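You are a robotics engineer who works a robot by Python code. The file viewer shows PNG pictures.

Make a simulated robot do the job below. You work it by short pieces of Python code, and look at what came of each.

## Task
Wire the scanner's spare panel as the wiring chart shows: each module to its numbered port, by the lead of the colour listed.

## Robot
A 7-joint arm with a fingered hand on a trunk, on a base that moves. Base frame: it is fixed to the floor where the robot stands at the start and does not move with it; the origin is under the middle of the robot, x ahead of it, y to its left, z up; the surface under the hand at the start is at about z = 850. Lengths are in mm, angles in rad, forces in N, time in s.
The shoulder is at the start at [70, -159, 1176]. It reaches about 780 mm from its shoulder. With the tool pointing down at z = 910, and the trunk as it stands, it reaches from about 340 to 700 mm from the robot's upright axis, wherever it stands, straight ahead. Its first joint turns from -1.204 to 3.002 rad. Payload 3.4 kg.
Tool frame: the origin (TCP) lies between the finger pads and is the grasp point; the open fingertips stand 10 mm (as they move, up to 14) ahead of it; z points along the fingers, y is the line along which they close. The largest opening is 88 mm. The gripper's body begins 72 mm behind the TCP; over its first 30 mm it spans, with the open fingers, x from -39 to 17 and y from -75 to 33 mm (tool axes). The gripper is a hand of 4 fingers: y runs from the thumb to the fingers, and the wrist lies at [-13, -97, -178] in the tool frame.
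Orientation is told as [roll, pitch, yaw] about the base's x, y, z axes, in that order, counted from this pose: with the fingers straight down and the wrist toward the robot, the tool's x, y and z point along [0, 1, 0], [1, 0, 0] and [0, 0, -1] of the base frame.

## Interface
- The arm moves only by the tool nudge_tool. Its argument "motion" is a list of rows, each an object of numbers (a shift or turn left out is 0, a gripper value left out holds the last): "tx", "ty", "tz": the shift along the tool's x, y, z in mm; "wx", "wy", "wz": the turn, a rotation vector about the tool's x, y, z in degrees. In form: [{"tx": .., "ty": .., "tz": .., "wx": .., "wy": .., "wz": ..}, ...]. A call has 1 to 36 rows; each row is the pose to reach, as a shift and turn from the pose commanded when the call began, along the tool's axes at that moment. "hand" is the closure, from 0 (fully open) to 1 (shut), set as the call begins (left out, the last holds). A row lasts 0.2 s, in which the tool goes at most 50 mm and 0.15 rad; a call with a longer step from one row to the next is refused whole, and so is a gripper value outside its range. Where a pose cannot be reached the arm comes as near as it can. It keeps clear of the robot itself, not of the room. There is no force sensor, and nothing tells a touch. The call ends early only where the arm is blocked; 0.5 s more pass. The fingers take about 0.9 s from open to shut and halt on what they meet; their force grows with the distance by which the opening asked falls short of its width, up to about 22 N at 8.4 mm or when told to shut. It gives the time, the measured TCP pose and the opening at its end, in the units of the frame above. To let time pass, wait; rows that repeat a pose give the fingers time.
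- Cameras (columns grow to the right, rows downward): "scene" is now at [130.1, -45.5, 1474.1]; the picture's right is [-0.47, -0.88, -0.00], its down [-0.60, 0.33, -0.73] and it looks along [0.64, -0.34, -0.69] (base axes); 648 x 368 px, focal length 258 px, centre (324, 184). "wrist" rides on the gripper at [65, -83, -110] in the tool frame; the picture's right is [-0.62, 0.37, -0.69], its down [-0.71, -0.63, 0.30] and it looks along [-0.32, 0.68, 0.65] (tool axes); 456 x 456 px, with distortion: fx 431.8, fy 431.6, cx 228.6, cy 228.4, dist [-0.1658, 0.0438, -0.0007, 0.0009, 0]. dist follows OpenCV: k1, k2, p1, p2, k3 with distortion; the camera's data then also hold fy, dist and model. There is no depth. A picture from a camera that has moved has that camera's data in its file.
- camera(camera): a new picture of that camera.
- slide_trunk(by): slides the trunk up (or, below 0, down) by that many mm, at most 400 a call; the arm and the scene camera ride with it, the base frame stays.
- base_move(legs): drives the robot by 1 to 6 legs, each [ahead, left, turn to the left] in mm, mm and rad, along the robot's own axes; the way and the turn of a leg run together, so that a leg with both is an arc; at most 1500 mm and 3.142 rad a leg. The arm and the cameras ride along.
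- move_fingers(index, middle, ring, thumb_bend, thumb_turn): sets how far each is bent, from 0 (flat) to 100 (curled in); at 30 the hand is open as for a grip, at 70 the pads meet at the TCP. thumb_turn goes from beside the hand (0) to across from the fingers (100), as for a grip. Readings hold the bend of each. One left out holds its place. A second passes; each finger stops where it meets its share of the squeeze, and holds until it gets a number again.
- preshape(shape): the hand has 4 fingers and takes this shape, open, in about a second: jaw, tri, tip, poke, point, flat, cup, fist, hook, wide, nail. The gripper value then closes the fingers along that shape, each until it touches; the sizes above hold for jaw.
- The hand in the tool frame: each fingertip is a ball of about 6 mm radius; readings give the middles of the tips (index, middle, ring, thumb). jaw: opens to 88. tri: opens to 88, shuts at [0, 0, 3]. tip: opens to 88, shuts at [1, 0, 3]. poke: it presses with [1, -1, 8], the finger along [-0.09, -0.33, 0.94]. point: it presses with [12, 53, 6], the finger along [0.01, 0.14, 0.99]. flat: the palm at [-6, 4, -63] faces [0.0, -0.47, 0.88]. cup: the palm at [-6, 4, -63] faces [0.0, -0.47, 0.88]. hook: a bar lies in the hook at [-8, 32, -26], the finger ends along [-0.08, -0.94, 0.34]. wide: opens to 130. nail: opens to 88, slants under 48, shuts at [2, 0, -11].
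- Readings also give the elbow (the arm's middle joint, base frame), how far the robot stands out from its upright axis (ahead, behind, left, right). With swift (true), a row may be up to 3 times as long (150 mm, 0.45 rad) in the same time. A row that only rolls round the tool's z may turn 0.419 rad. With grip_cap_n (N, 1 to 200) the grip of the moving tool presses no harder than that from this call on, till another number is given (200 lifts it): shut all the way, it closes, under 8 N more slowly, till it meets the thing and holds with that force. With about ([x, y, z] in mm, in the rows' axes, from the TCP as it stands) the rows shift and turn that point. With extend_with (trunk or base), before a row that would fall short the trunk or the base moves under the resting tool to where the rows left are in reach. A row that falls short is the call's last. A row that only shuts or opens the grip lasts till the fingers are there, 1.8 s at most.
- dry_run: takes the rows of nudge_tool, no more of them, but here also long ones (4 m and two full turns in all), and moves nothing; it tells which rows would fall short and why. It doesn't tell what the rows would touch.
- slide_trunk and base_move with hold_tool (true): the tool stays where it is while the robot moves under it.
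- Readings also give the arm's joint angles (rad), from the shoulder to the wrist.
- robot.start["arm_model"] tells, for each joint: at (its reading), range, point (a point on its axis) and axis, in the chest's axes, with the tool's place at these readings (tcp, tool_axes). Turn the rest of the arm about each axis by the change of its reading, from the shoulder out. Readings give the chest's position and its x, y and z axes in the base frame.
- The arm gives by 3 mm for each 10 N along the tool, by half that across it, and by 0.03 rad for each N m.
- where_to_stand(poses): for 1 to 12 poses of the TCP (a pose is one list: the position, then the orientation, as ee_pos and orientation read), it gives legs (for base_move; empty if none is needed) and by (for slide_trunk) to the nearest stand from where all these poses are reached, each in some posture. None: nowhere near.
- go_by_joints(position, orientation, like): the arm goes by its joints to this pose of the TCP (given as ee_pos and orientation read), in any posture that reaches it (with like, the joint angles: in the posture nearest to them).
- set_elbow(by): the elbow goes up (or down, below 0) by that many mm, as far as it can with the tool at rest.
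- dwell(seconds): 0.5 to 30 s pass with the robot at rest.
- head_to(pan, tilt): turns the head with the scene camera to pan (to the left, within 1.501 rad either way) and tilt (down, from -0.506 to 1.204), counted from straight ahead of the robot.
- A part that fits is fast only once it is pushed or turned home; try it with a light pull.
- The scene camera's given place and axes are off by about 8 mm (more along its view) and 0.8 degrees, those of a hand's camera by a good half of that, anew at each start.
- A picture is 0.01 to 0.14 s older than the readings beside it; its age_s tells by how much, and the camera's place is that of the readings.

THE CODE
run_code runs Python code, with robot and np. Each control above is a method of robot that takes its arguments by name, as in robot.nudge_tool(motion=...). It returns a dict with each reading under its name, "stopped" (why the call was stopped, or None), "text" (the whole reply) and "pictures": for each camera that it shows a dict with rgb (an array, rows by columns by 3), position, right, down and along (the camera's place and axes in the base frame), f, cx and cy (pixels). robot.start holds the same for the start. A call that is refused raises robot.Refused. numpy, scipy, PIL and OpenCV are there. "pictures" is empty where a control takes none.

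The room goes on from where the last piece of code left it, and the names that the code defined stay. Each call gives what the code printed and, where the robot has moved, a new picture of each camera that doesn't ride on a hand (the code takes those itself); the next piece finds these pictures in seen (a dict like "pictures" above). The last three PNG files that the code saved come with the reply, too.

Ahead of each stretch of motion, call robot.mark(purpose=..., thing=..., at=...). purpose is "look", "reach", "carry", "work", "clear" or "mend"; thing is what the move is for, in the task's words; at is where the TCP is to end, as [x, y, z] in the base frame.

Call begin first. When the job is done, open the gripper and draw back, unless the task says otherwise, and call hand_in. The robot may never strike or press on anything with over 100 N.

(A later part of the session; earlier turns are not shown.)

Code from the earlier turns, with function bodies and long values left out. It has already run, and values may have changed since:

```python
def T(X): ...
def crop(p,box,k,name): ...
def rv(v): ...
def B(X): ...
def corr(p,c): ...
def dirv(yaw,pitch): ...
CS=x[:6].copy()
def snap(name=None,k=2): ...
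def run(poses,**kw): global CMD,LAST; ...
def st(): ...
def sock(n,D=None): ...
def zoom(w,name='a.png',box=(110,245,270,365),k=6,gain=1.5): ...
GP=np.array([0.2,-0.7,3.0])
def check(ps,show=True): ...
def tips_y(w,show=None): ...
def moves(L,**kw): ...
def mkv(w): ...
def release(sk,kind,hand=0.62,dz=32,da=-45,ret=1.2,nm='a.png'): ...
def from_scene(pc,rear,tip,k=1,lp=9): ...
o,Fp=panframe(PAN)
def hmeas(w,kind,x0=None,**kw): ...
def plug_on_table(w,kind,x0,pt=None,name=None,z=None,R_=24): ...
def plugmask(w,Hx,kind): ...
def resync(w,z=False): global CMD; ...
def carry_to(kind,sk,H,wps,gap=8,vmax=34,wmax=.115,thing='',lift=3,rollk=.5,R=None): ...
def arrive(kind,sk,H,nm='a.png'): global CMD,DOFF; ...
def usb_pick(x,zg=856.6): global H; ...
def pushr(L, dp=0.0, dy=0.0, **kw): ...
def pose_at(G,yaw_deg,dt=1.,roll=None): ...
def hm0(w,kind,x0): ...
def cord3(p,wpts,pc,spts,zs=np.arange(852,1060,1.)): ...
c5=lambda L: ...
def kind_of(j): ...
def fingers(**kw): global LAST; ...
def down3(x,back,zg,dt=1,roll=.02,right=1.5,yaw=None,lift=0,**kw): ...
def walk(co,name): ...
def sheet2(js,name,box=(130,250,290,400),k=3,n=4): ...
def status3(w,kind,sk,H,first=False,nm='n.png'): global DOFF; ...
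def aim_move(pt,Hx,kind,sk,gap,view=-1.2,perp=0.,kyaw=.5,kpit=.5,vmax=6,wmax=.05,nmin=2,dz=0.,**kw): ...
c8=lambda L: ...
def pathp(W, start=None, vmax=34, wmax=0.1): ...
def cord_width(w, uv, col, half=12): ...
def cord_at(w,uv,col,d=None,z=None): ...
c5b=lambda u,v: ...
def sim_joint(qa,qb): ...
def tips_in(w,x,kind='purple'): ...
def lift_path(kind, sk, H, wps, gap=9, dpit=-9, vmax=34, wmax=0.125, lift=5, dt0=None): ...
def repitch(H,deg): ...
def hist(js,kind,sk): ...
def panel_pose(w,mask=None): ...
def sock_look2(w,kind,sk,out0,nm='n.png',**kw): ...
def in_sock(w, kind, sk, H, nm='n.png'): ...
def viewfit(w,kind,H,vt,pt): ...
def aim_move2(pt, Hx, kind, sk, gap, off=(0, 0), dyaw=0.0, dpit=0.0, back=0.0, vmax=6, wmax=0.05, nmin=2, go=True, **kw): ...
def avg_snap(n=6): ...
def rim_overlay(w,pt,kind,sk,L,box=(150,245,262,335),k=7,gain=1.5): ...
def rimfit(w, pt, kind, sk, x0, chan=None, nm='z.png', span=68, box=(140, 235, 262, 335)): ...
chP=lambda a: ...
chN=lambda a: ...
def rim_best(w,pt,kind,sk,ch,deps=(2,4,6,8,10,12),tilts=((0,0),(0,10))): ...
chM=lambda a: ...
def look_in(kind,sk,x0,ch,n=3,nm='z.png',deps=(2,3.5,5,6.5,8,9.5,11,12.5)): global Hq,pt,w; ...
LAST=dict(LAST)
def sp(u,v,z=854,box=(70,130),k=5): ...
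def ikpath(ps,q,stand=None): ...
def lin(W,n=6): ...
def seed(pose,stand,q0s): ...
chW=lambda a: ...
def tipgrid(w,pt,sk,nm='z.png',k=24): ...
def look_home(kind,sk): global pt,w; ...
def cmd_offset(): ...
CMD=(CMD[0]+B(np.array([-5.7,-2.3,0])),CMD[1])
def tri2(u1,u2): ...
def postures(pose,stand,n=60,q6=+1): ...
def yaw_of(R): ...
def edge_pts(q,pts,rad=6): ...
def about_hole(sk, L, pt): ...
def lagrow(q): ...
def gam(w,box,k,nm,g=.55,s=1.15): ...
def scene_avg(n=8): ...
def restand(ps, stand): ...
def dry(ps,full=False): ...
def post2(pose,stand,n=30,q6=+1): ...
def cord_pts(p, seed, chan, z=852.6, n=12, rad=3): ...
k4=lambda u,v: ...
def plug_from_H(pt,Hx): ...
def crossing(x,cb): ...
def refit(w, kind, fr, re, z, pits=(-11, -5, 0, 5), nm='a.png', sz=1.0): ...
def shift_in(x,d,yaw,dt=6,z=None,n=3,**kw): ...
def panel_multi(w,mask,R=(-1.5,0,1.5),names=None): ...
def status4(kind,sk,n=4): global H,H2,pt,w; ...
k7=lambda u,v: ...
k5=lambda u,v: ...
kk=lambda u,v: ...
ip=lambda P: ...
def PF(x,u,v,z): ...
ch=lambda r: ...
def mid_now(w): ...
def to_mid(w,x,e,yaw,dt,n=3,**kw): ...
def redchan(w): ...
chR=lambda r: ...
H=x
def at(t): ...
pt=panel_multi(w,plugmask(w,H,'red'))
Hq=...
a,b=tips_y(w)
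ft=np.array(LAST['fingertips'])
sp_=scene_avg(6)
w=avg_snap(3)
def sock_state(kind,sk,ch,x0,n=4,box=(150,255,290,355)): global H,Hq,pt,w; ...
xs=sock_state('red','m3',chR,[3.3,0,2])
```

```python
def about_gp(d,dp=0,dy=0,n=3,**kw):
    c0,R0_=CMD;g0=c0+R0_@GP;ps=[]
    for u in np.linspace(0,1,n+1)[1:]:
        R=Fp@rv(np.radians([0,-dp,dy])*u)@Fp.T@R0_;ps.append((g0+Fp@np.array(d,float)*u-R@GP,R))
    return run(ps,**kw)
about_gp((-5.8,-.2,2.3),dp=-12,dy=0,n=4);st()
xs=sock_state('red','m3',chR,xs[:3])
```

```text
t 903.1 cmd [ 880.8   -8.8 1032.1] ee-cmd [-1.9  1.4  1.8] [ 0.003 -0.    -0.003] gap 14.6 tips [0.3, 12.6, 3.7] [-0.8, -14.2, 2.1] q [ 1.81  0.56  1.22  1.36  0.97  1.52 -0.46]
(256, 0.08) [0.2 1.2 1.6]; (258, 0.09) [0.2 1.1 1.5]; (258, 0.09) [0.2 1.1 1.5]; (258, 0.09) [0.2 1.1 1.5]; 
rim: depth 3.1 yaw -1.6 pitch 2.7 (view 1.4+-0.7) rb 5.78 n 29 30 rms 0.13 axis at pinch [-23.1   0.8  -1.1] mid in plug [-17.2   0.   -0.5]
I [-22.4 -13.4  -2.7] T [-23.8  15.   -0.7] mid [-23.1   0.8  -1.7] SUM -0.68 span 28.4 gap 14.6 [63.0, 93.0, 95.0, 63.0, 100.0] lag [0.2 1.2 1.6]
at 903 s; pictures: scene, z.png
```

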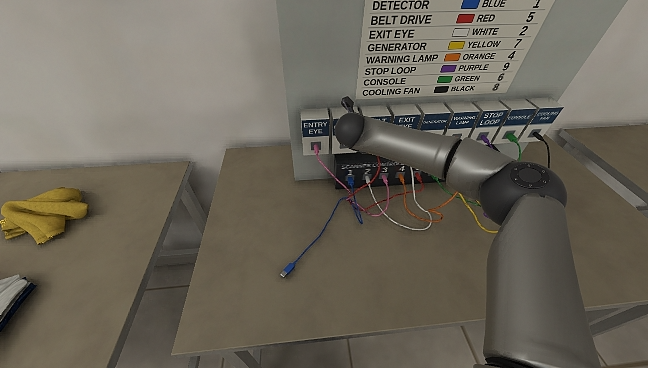

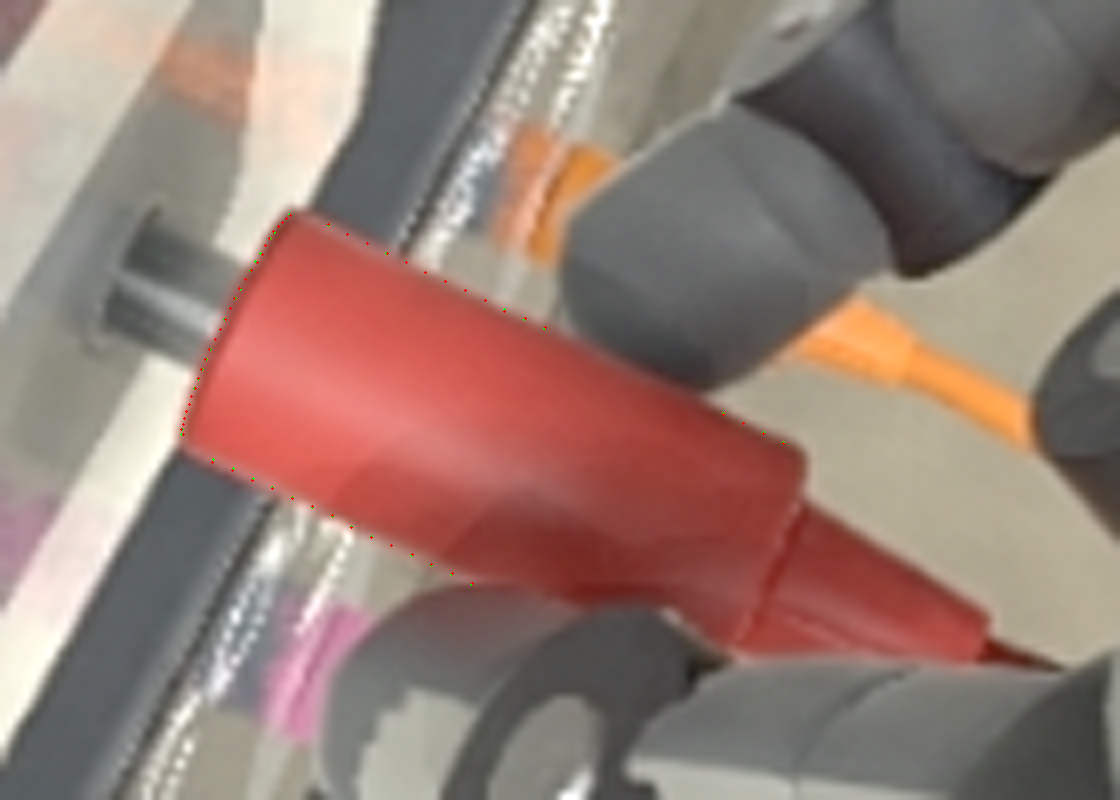

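```python
moves([(0,0,-1.1)])
run([CMD]*2,hand=0.955);st()
xs=sock_state('red','m3',chR,xs[:3],n=2)
```

```text
t 905.1 cmd [ 880.8   -8.8 1031. ] ee-cmd [-1.4 -1.4  0.2] [ 0.004  0.001 -0.008] gap 7.8 tips [6.0, 8.8, 4.3] [1.3, -10.5, 2.3] q [ 1.81  0.56  1.22  1.36  0.97  1.52 -0.46]
(247, 0.08) [-1.1 -0.9  1.4]; (247, 0.08) [-1.1 -0.9  1.4]; (246, 0.08) [-1.1 -0.9  1.4]; (246, 0.09) [-1.1 -0.9  1.4]; 
rim: depth 2.9 yaw 0.8 pitch -2.2 (view -1.4+-0.8) rb 5.81 n 29 22 rms 0.29 axis at pinch [-21.5  -0.5   0.9] mid in plug [-15.3  -2.1  -3.8]
I [-19.  -13.5  -3.6] T [-24.3   8.3  -2.1] mid [-21.7  -2.6  -2.9] SUM -0.75 span 21.6 gap 7.8 [67.0, 99.0, 100.0, 65.0, 100.0] lag [-1.1 -0.9  1.4]
at 905 s; pictures: scene, z.png
```

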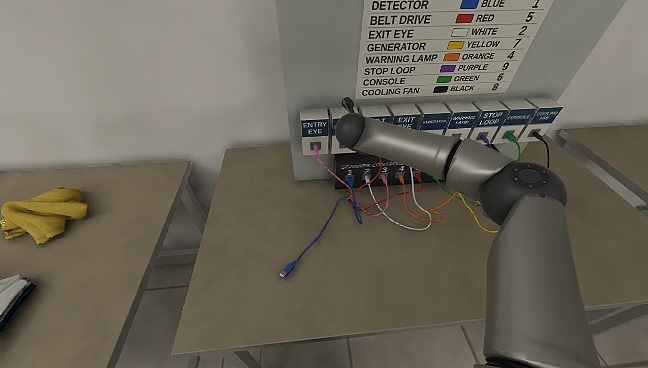

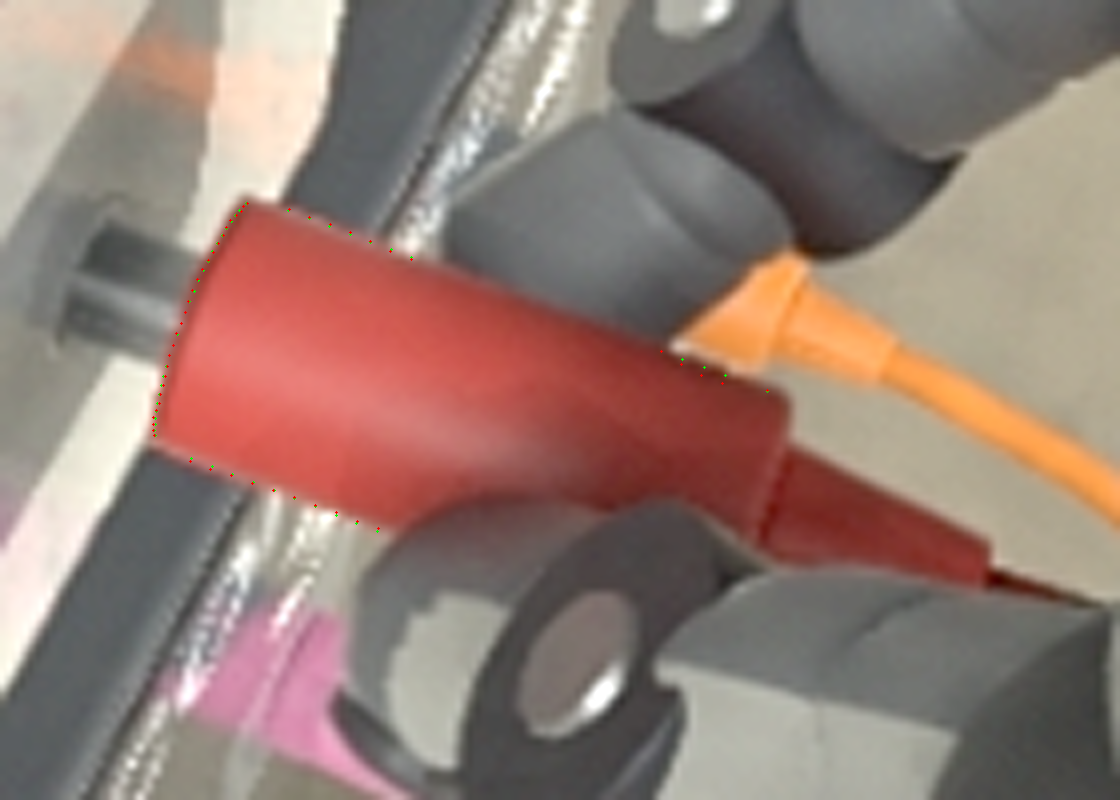

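```python
robot.mark(purpose='work',thing='red lead plug into BELT DRIVE',at=(CMD[0]+Fp@[15,2.5,-2.5]).tolist())
moves([(3,.6,-.7),(6,1.2,-1.4),(9,1.8,-2)]);st()
xs=sock_state('red','m3',chR,[5,0,0],n=2)
```

```text
t 906.4 cmd [ 889.8   -7.  1029. ] ee-cmd [-5.9 -0.2  2.8] [ 0.003 -0.001 -0.005] gap 8.4 tips [0.7, 9.2, 3.3] [0.2, -10.1, 1.4] q [ 1.8   0.54  1.22  1.32  0.97  1.51 -0.47]
(250, 0.17) [-5.2 -0.1  3.3]; (250, 0.17) [-5.3 -0.1  3.4]; (232, 0.16) [-5.  -1.9  2.1]; (221, 0.49) [-5.9  1.4  5.8]; 
rim: depth 4.4 yaw -5.9 pitch 1.0 (view -2.3+-0.7) rb 5.83 n 29 21 rms 0.13 axis at pinch [-19.3   2.3  -0.5] mid in plug [-14.7  -1.   -2.5]
I [-19.   -8.9  -3.9] T [-19.8  11.6  -2.2] mid [-19.4   1.3  -3. ] SUM -1.10 span 20.5 gap 8.4 [67.0, 100.0, 100.0, 66.0, 100.0] lag [-5.2 -0.1  3.3]
at 906 s; pictures: scene, z.png
```

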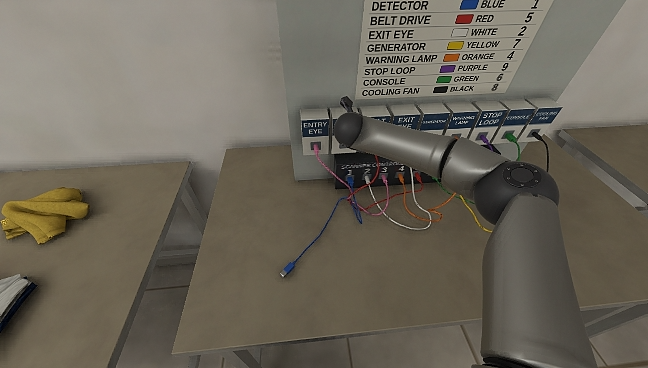

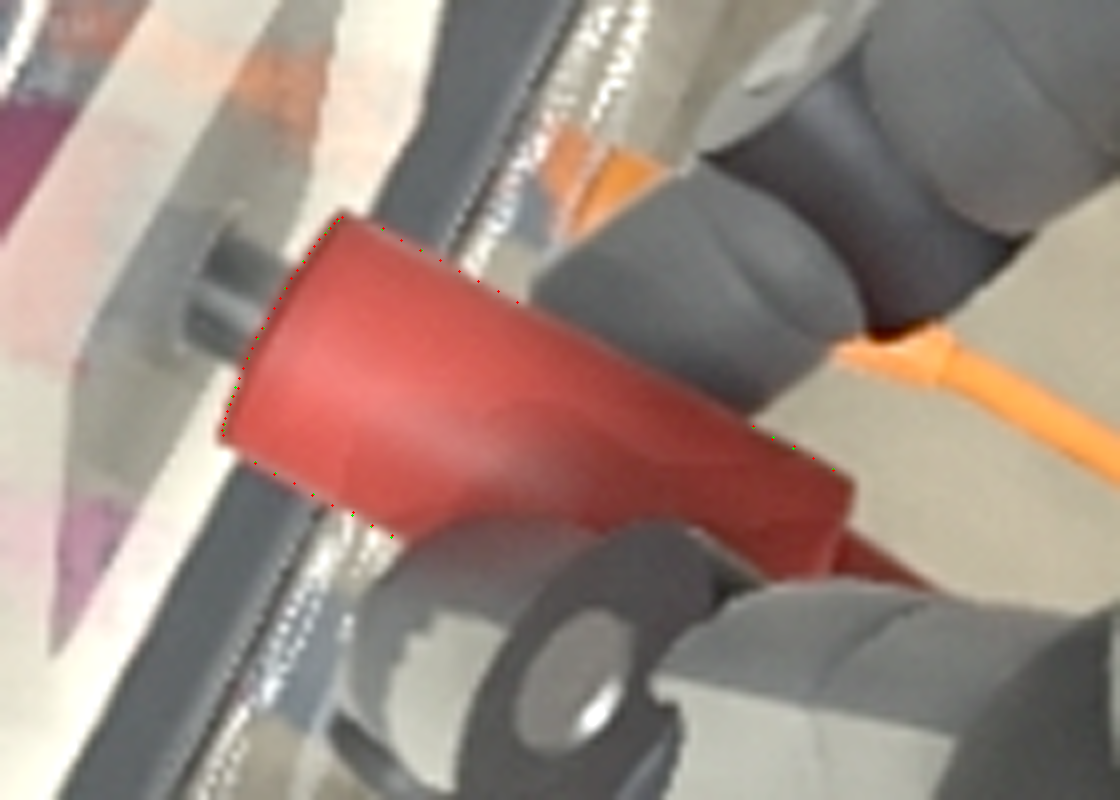

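```python
moves([(1,-1,.3),(3.5,-1.4,.3),(6,-1.2,.2),(8,-.9,0)]);st()
xs=sock_state('red','m3',chR,[8,0,0],n=3)
```

```text
t 907.5 cmd [ 897.8   -7.9 1029. ] ee-cmd [-9.5  1.1  3.5] [ 0.004  0.001 -0.006] gap 8.5 tips [0.7, 9.2, 3.3] [0.2, -10.1, 1.4] q [ 1.8   0.52  1.22  1.27  0.98  1.49 -0.49]
(258, 0.15) [-7.8  0.   4.6]; (255, 0.17) [-7.8  0.   4.6]; (258, 0.18) [-7.8  0.1  4.5]; (263, 0.21) [-7.9  0.7  5.2]; 
rim: depth 8.4 yaw -3.6 pitch -2.4 (view -4.0+-1.0) rb 5.88 n 29 19 rms 0.26 axis at pinch [-13.6   0.9   0.5] mid in plug [-13.   -0.8  -2.3]
I [-13.1  -9.9  -2.6] T [-14.5  10.3  -0.9] mid [-13.8   0.2  -1.8] SUM -1.43 span 20.2 gap 8.5 [66.0, 100.0, 100.0, 65.0, 100.0] lag [-7.8  0.   4.6]
at 908 s; pictures: scene, z.png
```

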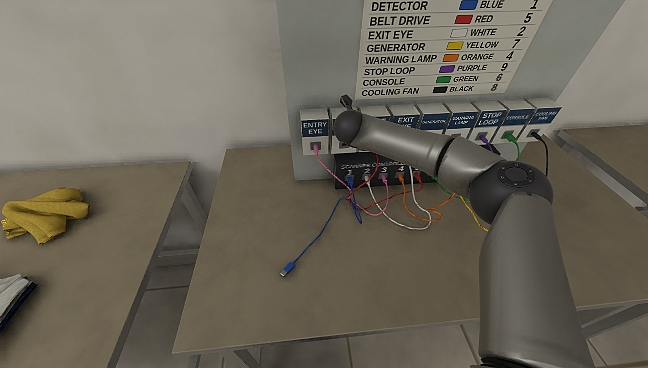

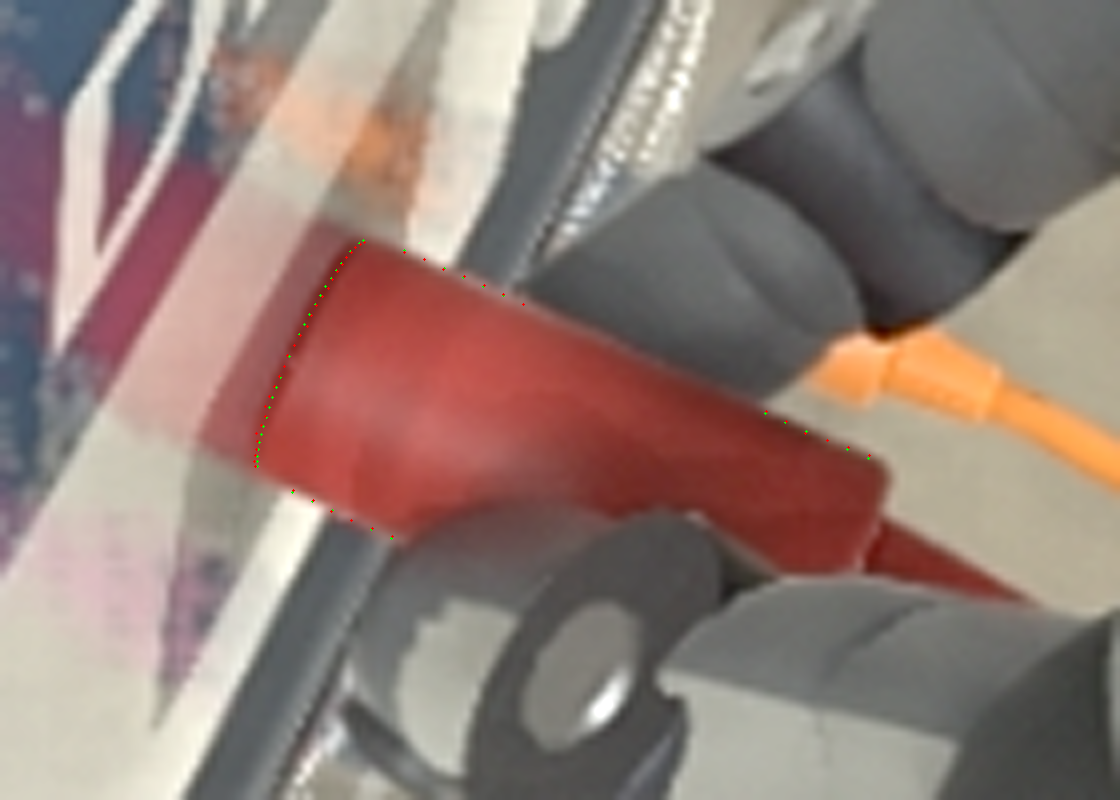

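```python
moves([(-4,-.2,.9),(-8,-.4,1.9),(-11,-.6,2.7)]);st()
xs=sock_state('red','m3',chR,[8.6,0,0],n=3)
```

```text
t 908.7 cmd [ 886.8   -8.5 1031.7] ee-cmd [0.7 1.7 1.3] [ 0.003  0.001 -0.004] gap 8.5 tips [0.7, 9.2, 3.3] [2.8, -10.5, 2.0] q [ 1.8   0.55  1.24  1.32  0.96  1.52 -0.48]
(255, 0.16) [0.5 1.  1.5]; (254, 0.16) [0.5 1.  1.6]; (254, 0.17) [0.5 1.  1.6]; (254, 0.17) [0.5 1.  1.6]; 
rim: depth 8.6 yaw -2.7 pitch -0.2 (view -1.6+-0.8) rb 5.88 n 29 18 rms 0.18 axis at pinch [-15.7   0.8  -0. ] mid in plug [-15.3  -0.7  -2.1]
I [-15.8  -9.6  -2.9] T [-15.7   9.8  -1.2] mid [-15.7   0.1  -2.1] SUM 0.68 span 19.4 gap 8.5 [67.0, 100.0, 100.0, 65.0, 100.0] lag [0.5 1.  1.5]
at 909 s; pictures: scene, z.png
```

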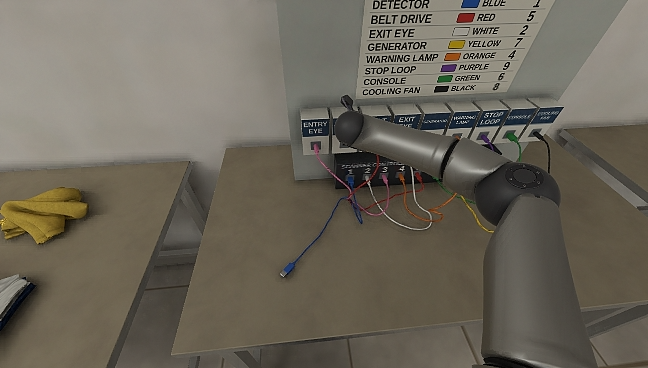

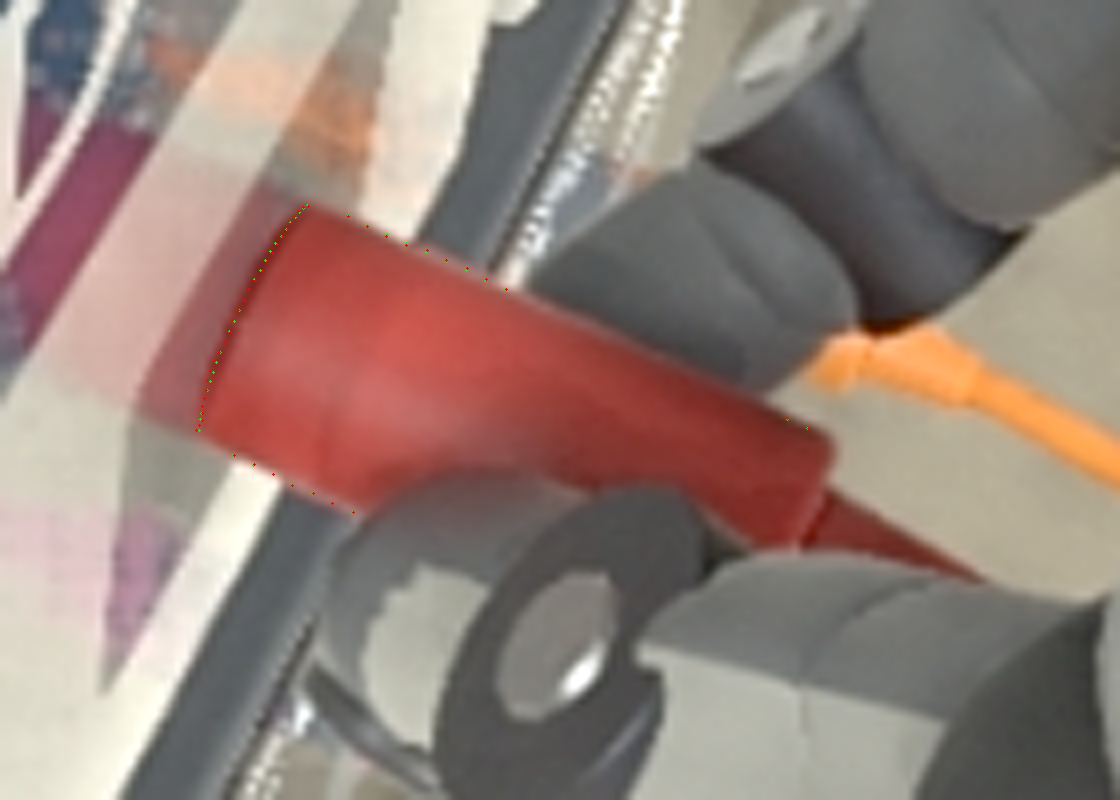

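```python
w,pt=release('m3','red',hand=0.72,ret=1.)
sp_=scene_avg(8);pc=corr(sp_,CS);gam(sp_,(260,130,470,300),7,'s.png',g=.8,s=1.3);crop(w,(0,0,456,456),2,'z.png')
```

```text
t 910.6 cmd [ 842.8   -8.5 1063.7] ee-cmd [0.5 1.7 3.1] [-0.003  0.002 -0.004] gap 25.1 tips [-0.1, 18.3, 3.2] [0.6, -19.8, 1.8] q [ 1.9   0.66  1.25  1.57  0.99  1.64 -0.44]
panel m3 m9 tool corr [0.41 0.17 0.56] [-0.003 -0.001 -0.002] sd [0.1  0.11 0.24] n,med (295, 0.07)
socketed out 0.8 axis left,up [-4.7 -6.4] sd [0.8 1.6] off [ 0.27 -0.08] 64 0.13
at 911 s; pictures: scene, a.png, s.png, z.png
```

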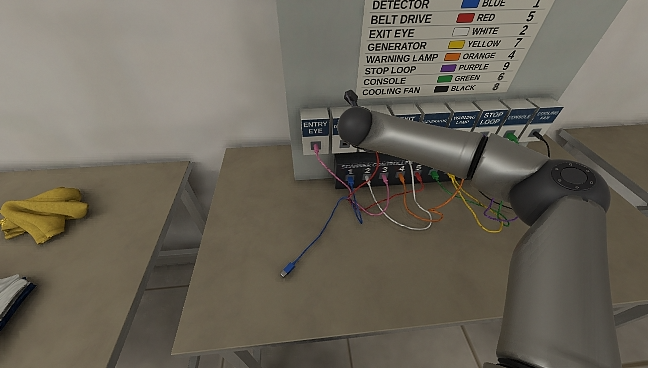

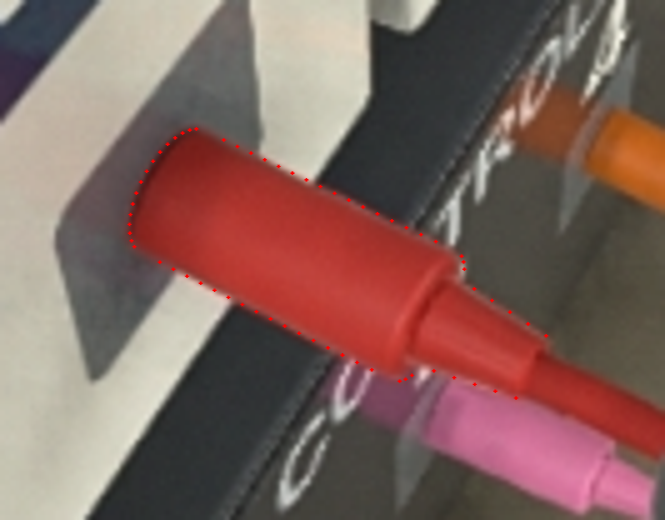

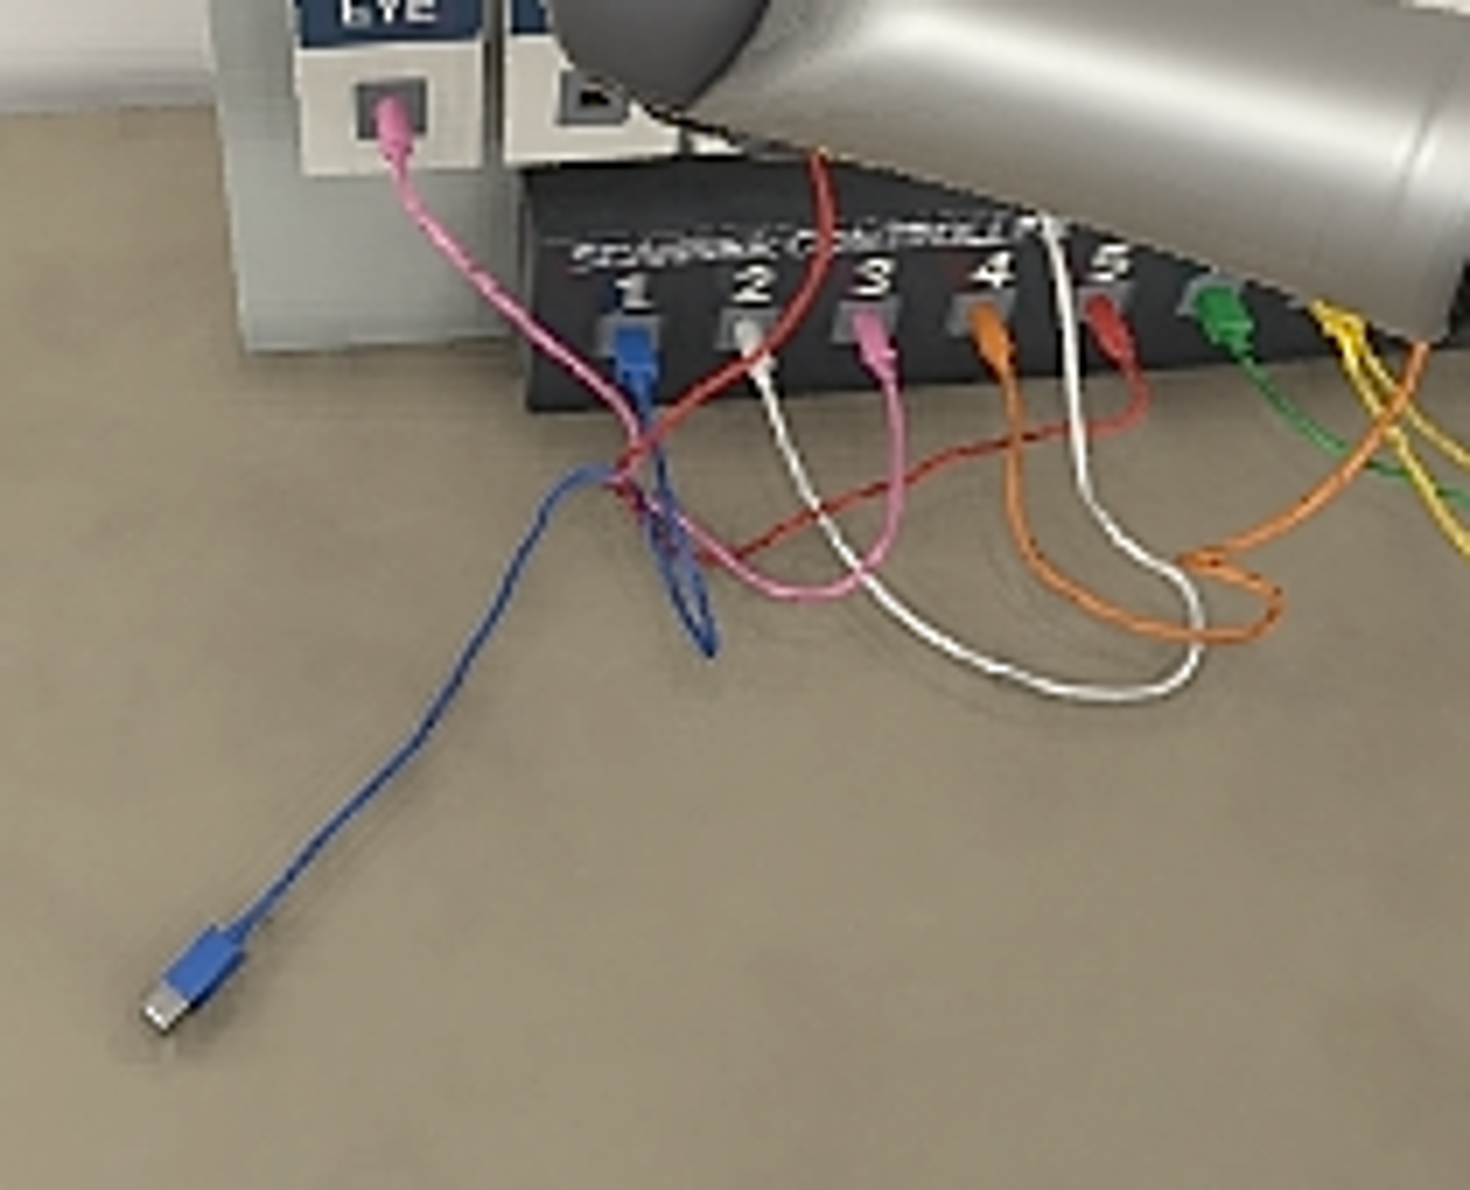

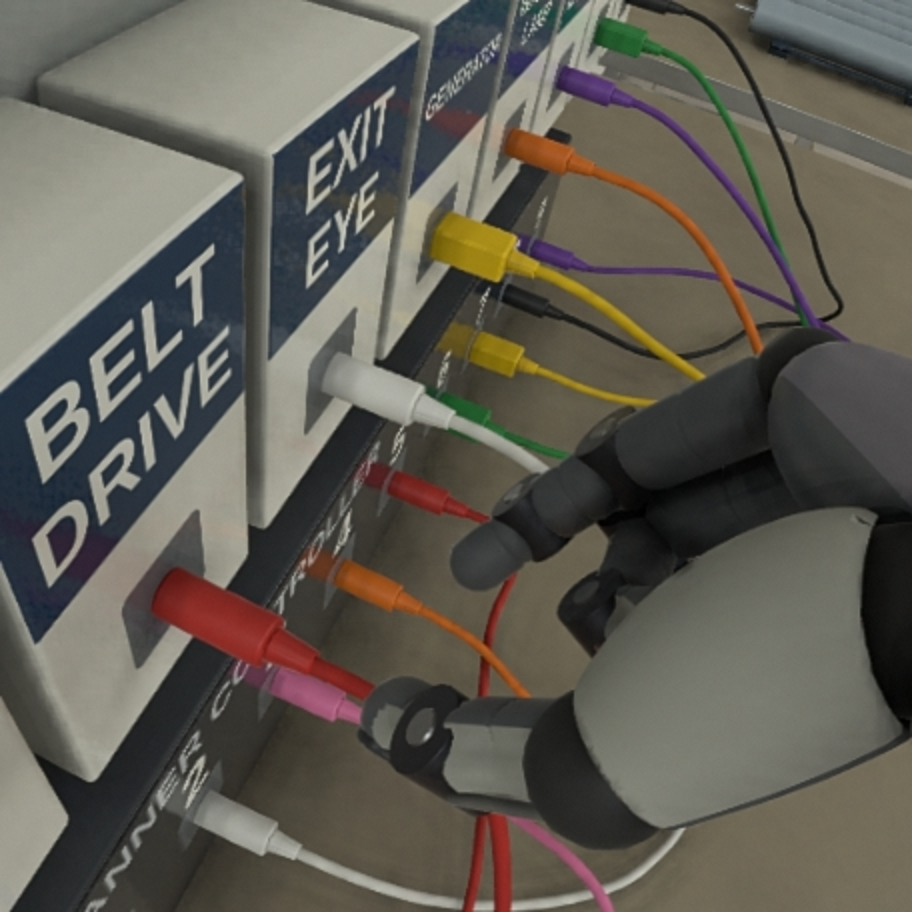

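```python
k7b=lambda u,v:(260*7+u,130*7+v)
xb=from_scene(pc,k7b(228,942),k7b(153,1023),k=7,lp=12.9)
G=xb[:3]-dirv(xb[3],0)*18+[-1.5,-4,0];G[2]=856.6;yw=np.degrees(xb[3])
p1,R1=pose_at(G,yw,1,.05);p1=p1-R1[:,2]*58+[0,0,8];g1=T(p1+R1@GP);print(g1,yw)
ps=pathp([(775,30,1075,18,0),(715,130,1000,58,2),(680,185,935,100,2),(*g1,yw,1,.04)],vmax=44,wmax=.135)
tail=[pose_at(G,yw,1,.05),pose_at(G,yw+8,1,.05),pose_at((660,215,885),110,1,.05),pose_at((680,170,915),75,1,.05),pose_at((730,120,980),40,1,.02),pose_at((790,80,1030),10,1,.02),pose_at((868,72,1033),0,0,.02),pose_at((903,74,1033),0,0,.02)]
print(len(ps),dry(ps+tail));Q,m,e=ikpath(ps+tail,np.array(LAST['joint angles']));print(Q[2:len(ps):4].round(2));print(Q[-8:].round(2),e)
```

```text
scene: front [635.8 254.  856.5] yaw 136 len 39
[673.654 215.872 911.464] 136.48131713791665
20 every row is in reach
[[ 1.99  0.86  1.27  1.96  0.99  1.6  -0.55]
 [ 1.91  0.98  1.22  2.26  0.8   1.28 -0.69]
 [ 1.8   1.03  1.12  2.26  0.67  0.8  -1.01]
 [ 1.97  0.84  0.78  2.04  1.11  0.19 -1.67]
 [ 2.16  0.18  0.24  1.72  1.02 -0.64 -1.45]]
[[ 2.    0.18  0.33  1.71  1.07 -0.53 -1.6 ]
 [ 1.99  0.1   0.28  1.61  0.96 -0.67 -1.53]
 [ 1.69  0.83  0.98  2.01  1.01  0.28 -1.72]
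 [ 1.4   1.01  1.38  2.25  0.5   0.92 -1.02]
 [ 1.48  0.88  1.53  2.22  0.6   1.51 -0.65]
 [ 1.56  0.66  1.62  1.85  0.75  1.86 -0.47]
 [ 1.58  0.42  1.61  1.34  0.74  1.79 -0.55]
 [ 1.59  0.31  1.6   1.09  0.73  1.69 -0.64]] 0.0
at 911 s; pictures: scene
```

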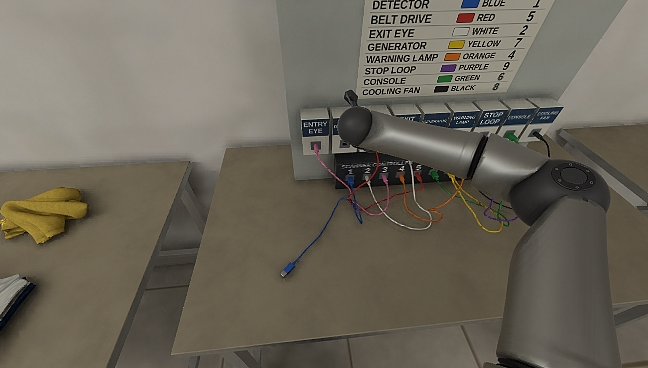

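```python
if check(ps):
    robot.mark(purpose='reach',thing='blue lead plug',at=B(G).tolist())
    run(ps,hand=0.72);st();w=avg_snap(4);crop(w,(0,0,456,456),2,'z.png')
    xb,_=plug_on_table(w,'usb',xb,name='a.png',R_=24)
```

```text
20 rows; every row is in reach | model end q [ 2.15  0.16  0.24  1.69  0.99 -0.68 -1.44] margin 0.22
t 915.0 cmd [675.6 215.1 913.7] ee-cmd [-0.5  2.2  1.1] [-0.007  0.001 -0.007] gap 25.1 tips [-0.1, 18.3, 3.2] [0.6, -19.8, 1.8] q [ 2.15  0.17  0.26  1.69  0.96 -0.65 -1.4 ]
plug [633.8 250.3 856. ] yaw,pitch [136.3  -0.1  -1.1] n 84 med 0.15
at 915 s; pictures: scene, z.png, a.png
```

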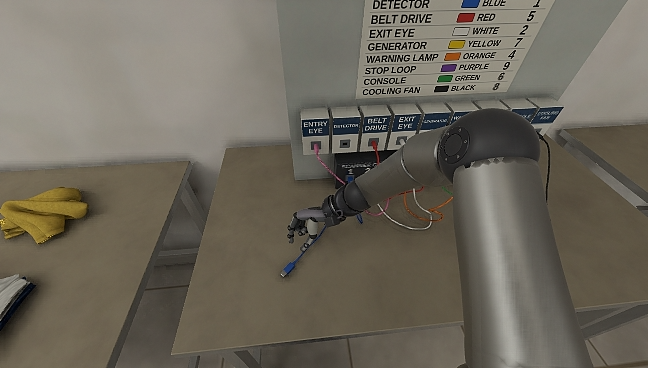

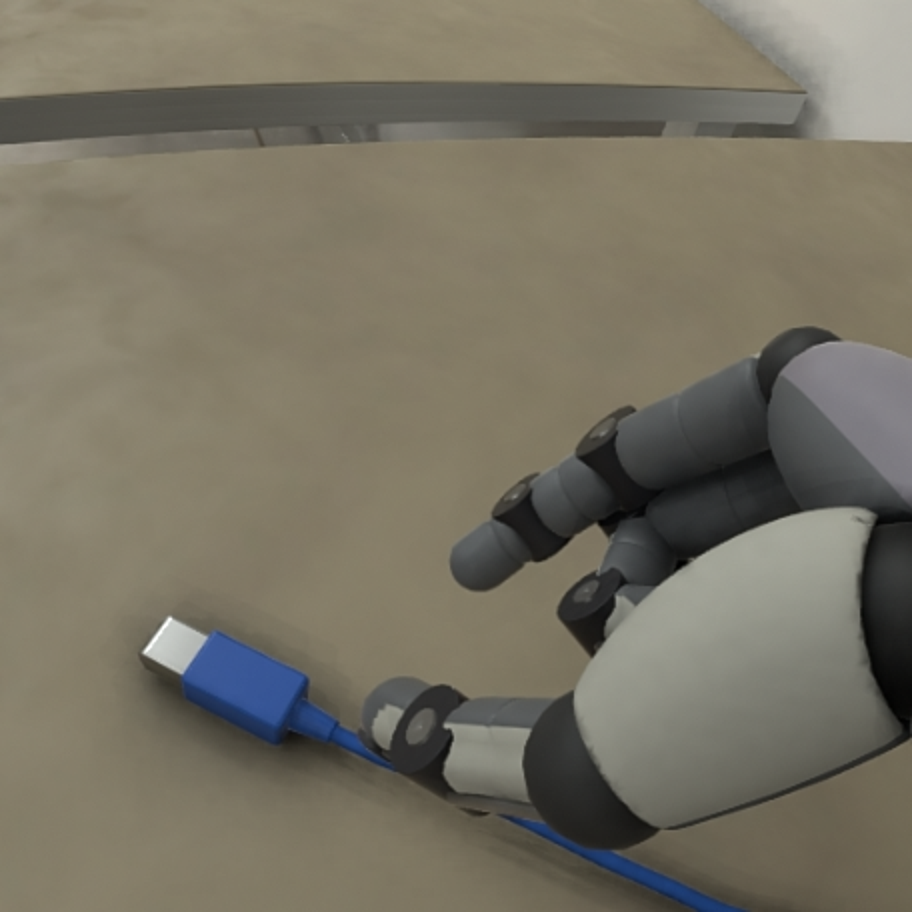

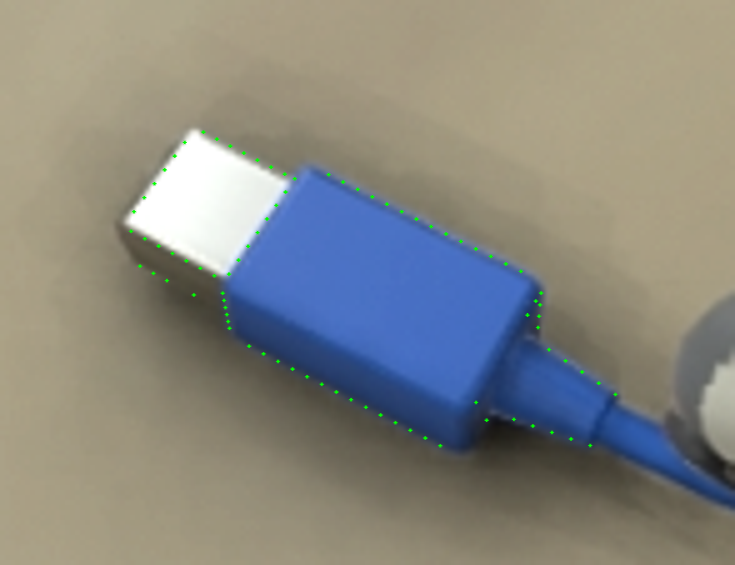

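```python
print(xb)
st()
```

```text
[633.76  250.274 856.004   2.38   -0.002  -0.02 ]
t 915.0 cmd [675.6 215.1 913.7] ee-cmd [-0.5  2.2  1.1] [-0.007  0.001 -0.007] gap 25.1 tips [-0.1, 18.3, 3.2] [0.6, -19.8, 1.8] q [ 2.15  0.17  0.26  1.69  0.96 -0.65 -1.4 ]
at 915 s; pictures: none, as the robot has not moved
```

```python
w=snap();zoom(w,'a.png',k=2) if False else None
from PIL import Image
Image.fromarray(w['rgb']).resize((912,912),Image.LANCZOS).save('a.png')
s=robot.camera(camera='scene')['pictures']['scene']
Image.fromarray(s['rgb']).resize((1944,1104),Image.LANCZOS).save('b.png')
```

```text
at 915 s; pictures: a.png, b.png
```

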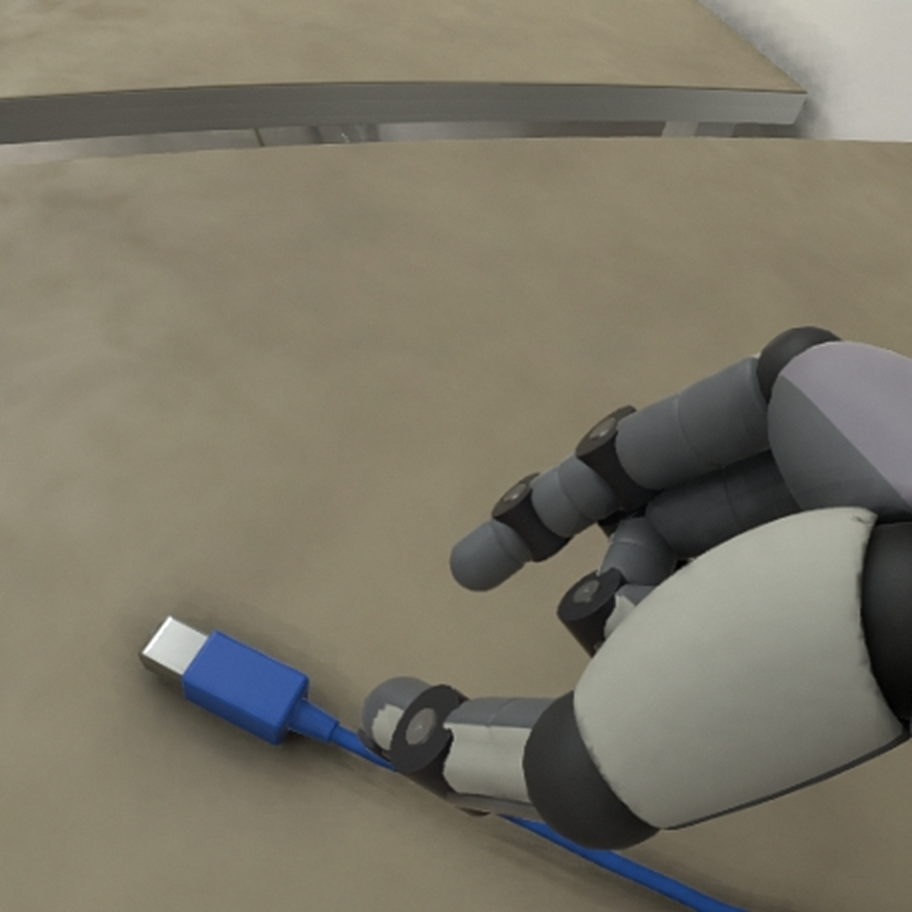

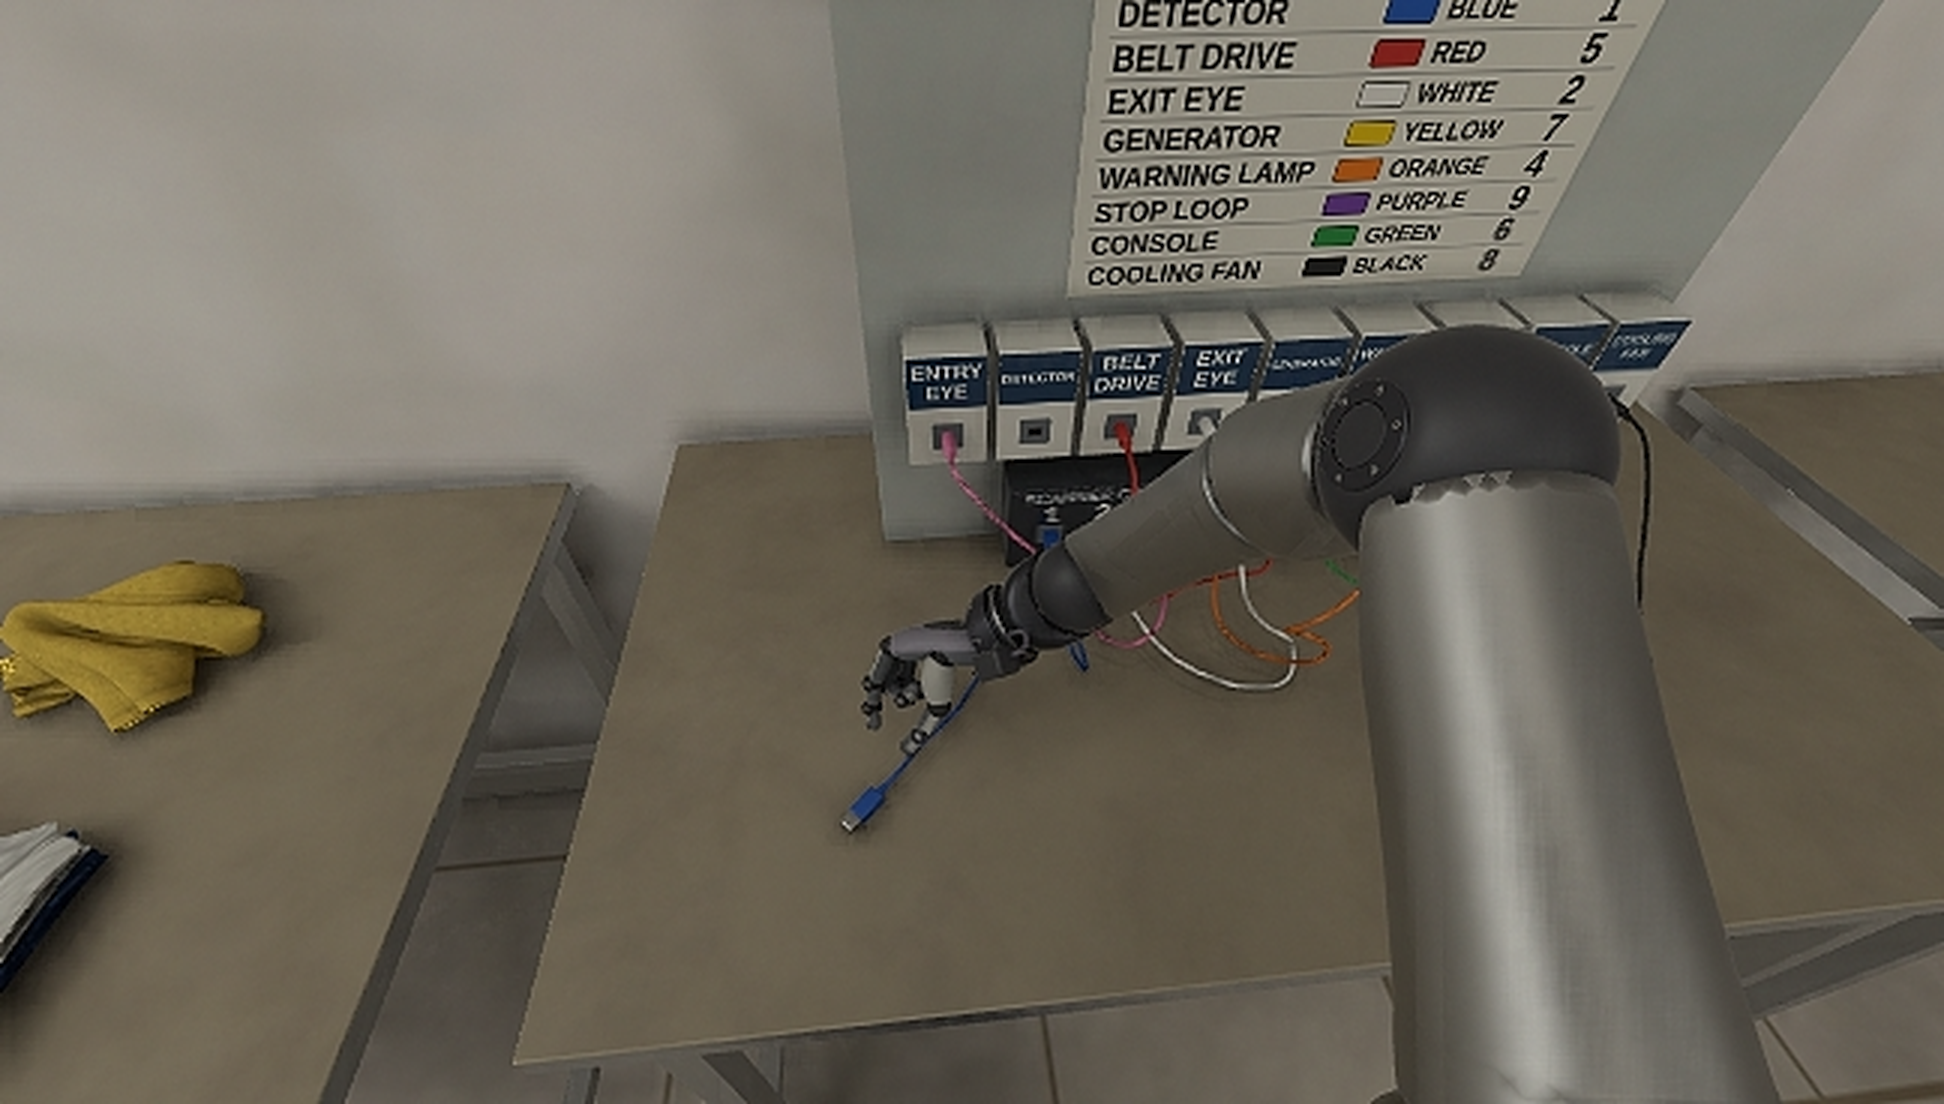

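```python
resync(w)
usb_pick(xb)
```

```text
t 916.7 cmd [648.8 237.  858.8] ee-cmd [0.8 0.6 3.2] [-0.004  0.003  0.002] gap 24.7 tips [-0.1, 18.3, 3.2] [0.6, -19.8, 1.8] q [ 1.99  0.18  0.33  1.69  1.04 -0.55 -1.56]
plug [633.8 250.5 855.8] yaw,pitch [136.4  -0.1   0.7] n 71 med 0.24
mid in plug [-18.3   0.3   2.4]
t 918.3 cmd [648.8 237.  858.8] ee-cmd [0.7 0.6 2.8] [-0.004  0.003  0.   ] gap 11.6 tips [1.0, 8.8, 2.9] [0.0, -14.2, 2.4] q [ 1.99  0.18  0.33  1.69  1.04 -0.55 -1.56]
uI 10.99 uT -9.18 SUM 1.81 diff 20.17 mid [-18.3  -0.2   1.5] ang [-1.4  3.5 -1.2] I [0.8 9.7 3.7] T [ -0.5 -14.6   1.5]
held [13.52 -3.04 15.1 ] yaw,pitch(,roll) [-1.4  3.4 -1.3] mid in plug [-18.3  -0.2   1.5] span 24.3 n 64 med 0.13
at 918 s; pictures: scene, a.png
```

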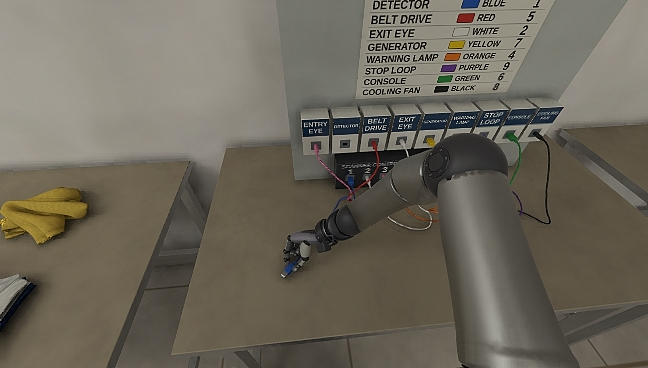

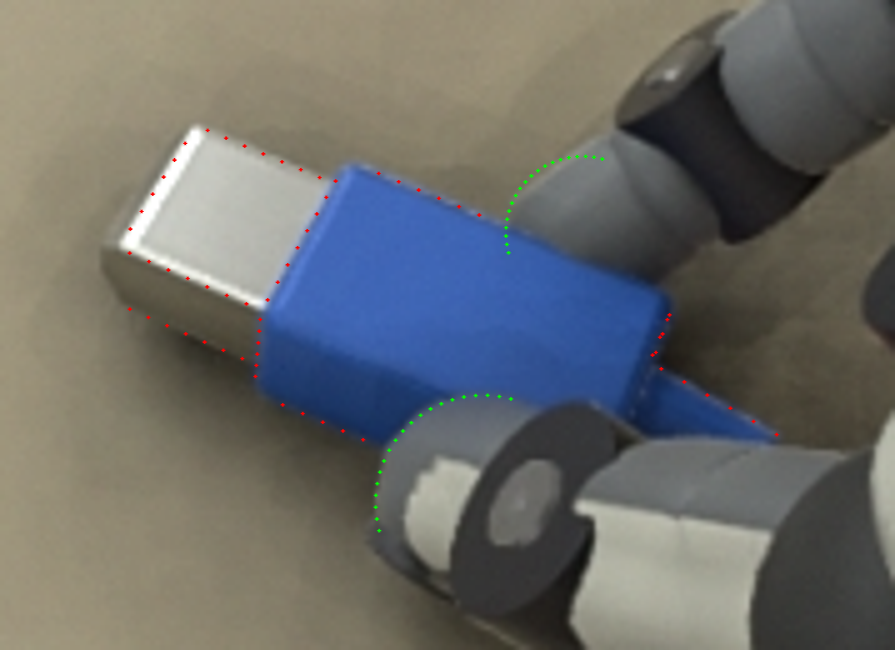

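```python
wps=[(660,215,885,110),(680,170,915,75),(730,120,980,40),(790,80,1030,10)]
ps=carry_to('usb','m2',H,wps,gap=14)
ok=check(ps)
print([T(p[0]).round() for p in ps])
if ok:
    robot.mark(purpose='carry',thing='blue lead plug to DETECTOR module',at=ps[-1][0].tolist())
    run(ps);st()
    H,pt=arrive('usb','m2',H)
```

```text
25 rows; every row is in reach | model end q [ 1.51  0.44  1.69  1.42  0.62  1.85 -0.51] margin 0.08
[array([649., 237., 862.]), array([650., 235., 864.]), array([652., 231., 869.]), array([655., 226., 875.]), array([658., 220., 881.]), array([661., 214., 886.]), array([664., 206., 891.]), array([667., 198., 896.]), array([670., 190., 901.]), array([674., 181., 907.]), array([679., 172., 913.]), array([685., 163., 921.]), array([692., 154., 932.]), array([701., 145., 945.]), array([711., 136., 958.]), array([722., 126., 971.]), array([733., 118., 983.]), array([744., 108., 995.]), array([ 755.,   99., 1007.]), array([ 767.,   90., 1018.]), array([ 782.,   83., 1027.]), array([ 802.,   77., 1033.]), array([ 828.,   73., 1037.]), array([ 849.,   70., 1038.]), array([ 859.,   70., 1037.])]
t 924.0 cmd [ 858.7   69.8 1036.8] ee-cmd [-0.9 -0.7  2.3] [ 0.003 -0.003 -0.002] gap 11.3 tips [1.0, 8.8, 2.9] [-0.5, -13.9, 1.5] q [ 1.65  0.44  1.51  1.41  0.78  1.79 -0.43]
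held [15.11 -3.28 14.26] yaw,pitch(,roll) [-3.3 -0.8  0.9] mid in plug [-19.   -0.5   1.3] span 24.2 n 63 med 0.24
panel m2 m8 tool corr [0.52 0.97 1.03] [ 0.    -0.003 -0.002] sd [0.09 0.13 0.2 ] n,med (277, 0.08)
tip rel socket (in,left,up) [-13.12   1.24   4.71] axis left,up deg [1.7 4.5] roll 1.4
DOFF [0.7 1.1 0.6] lag [0.2 0.7 2. ]
at 924 s; pictures: scene, a.png, b.png
```

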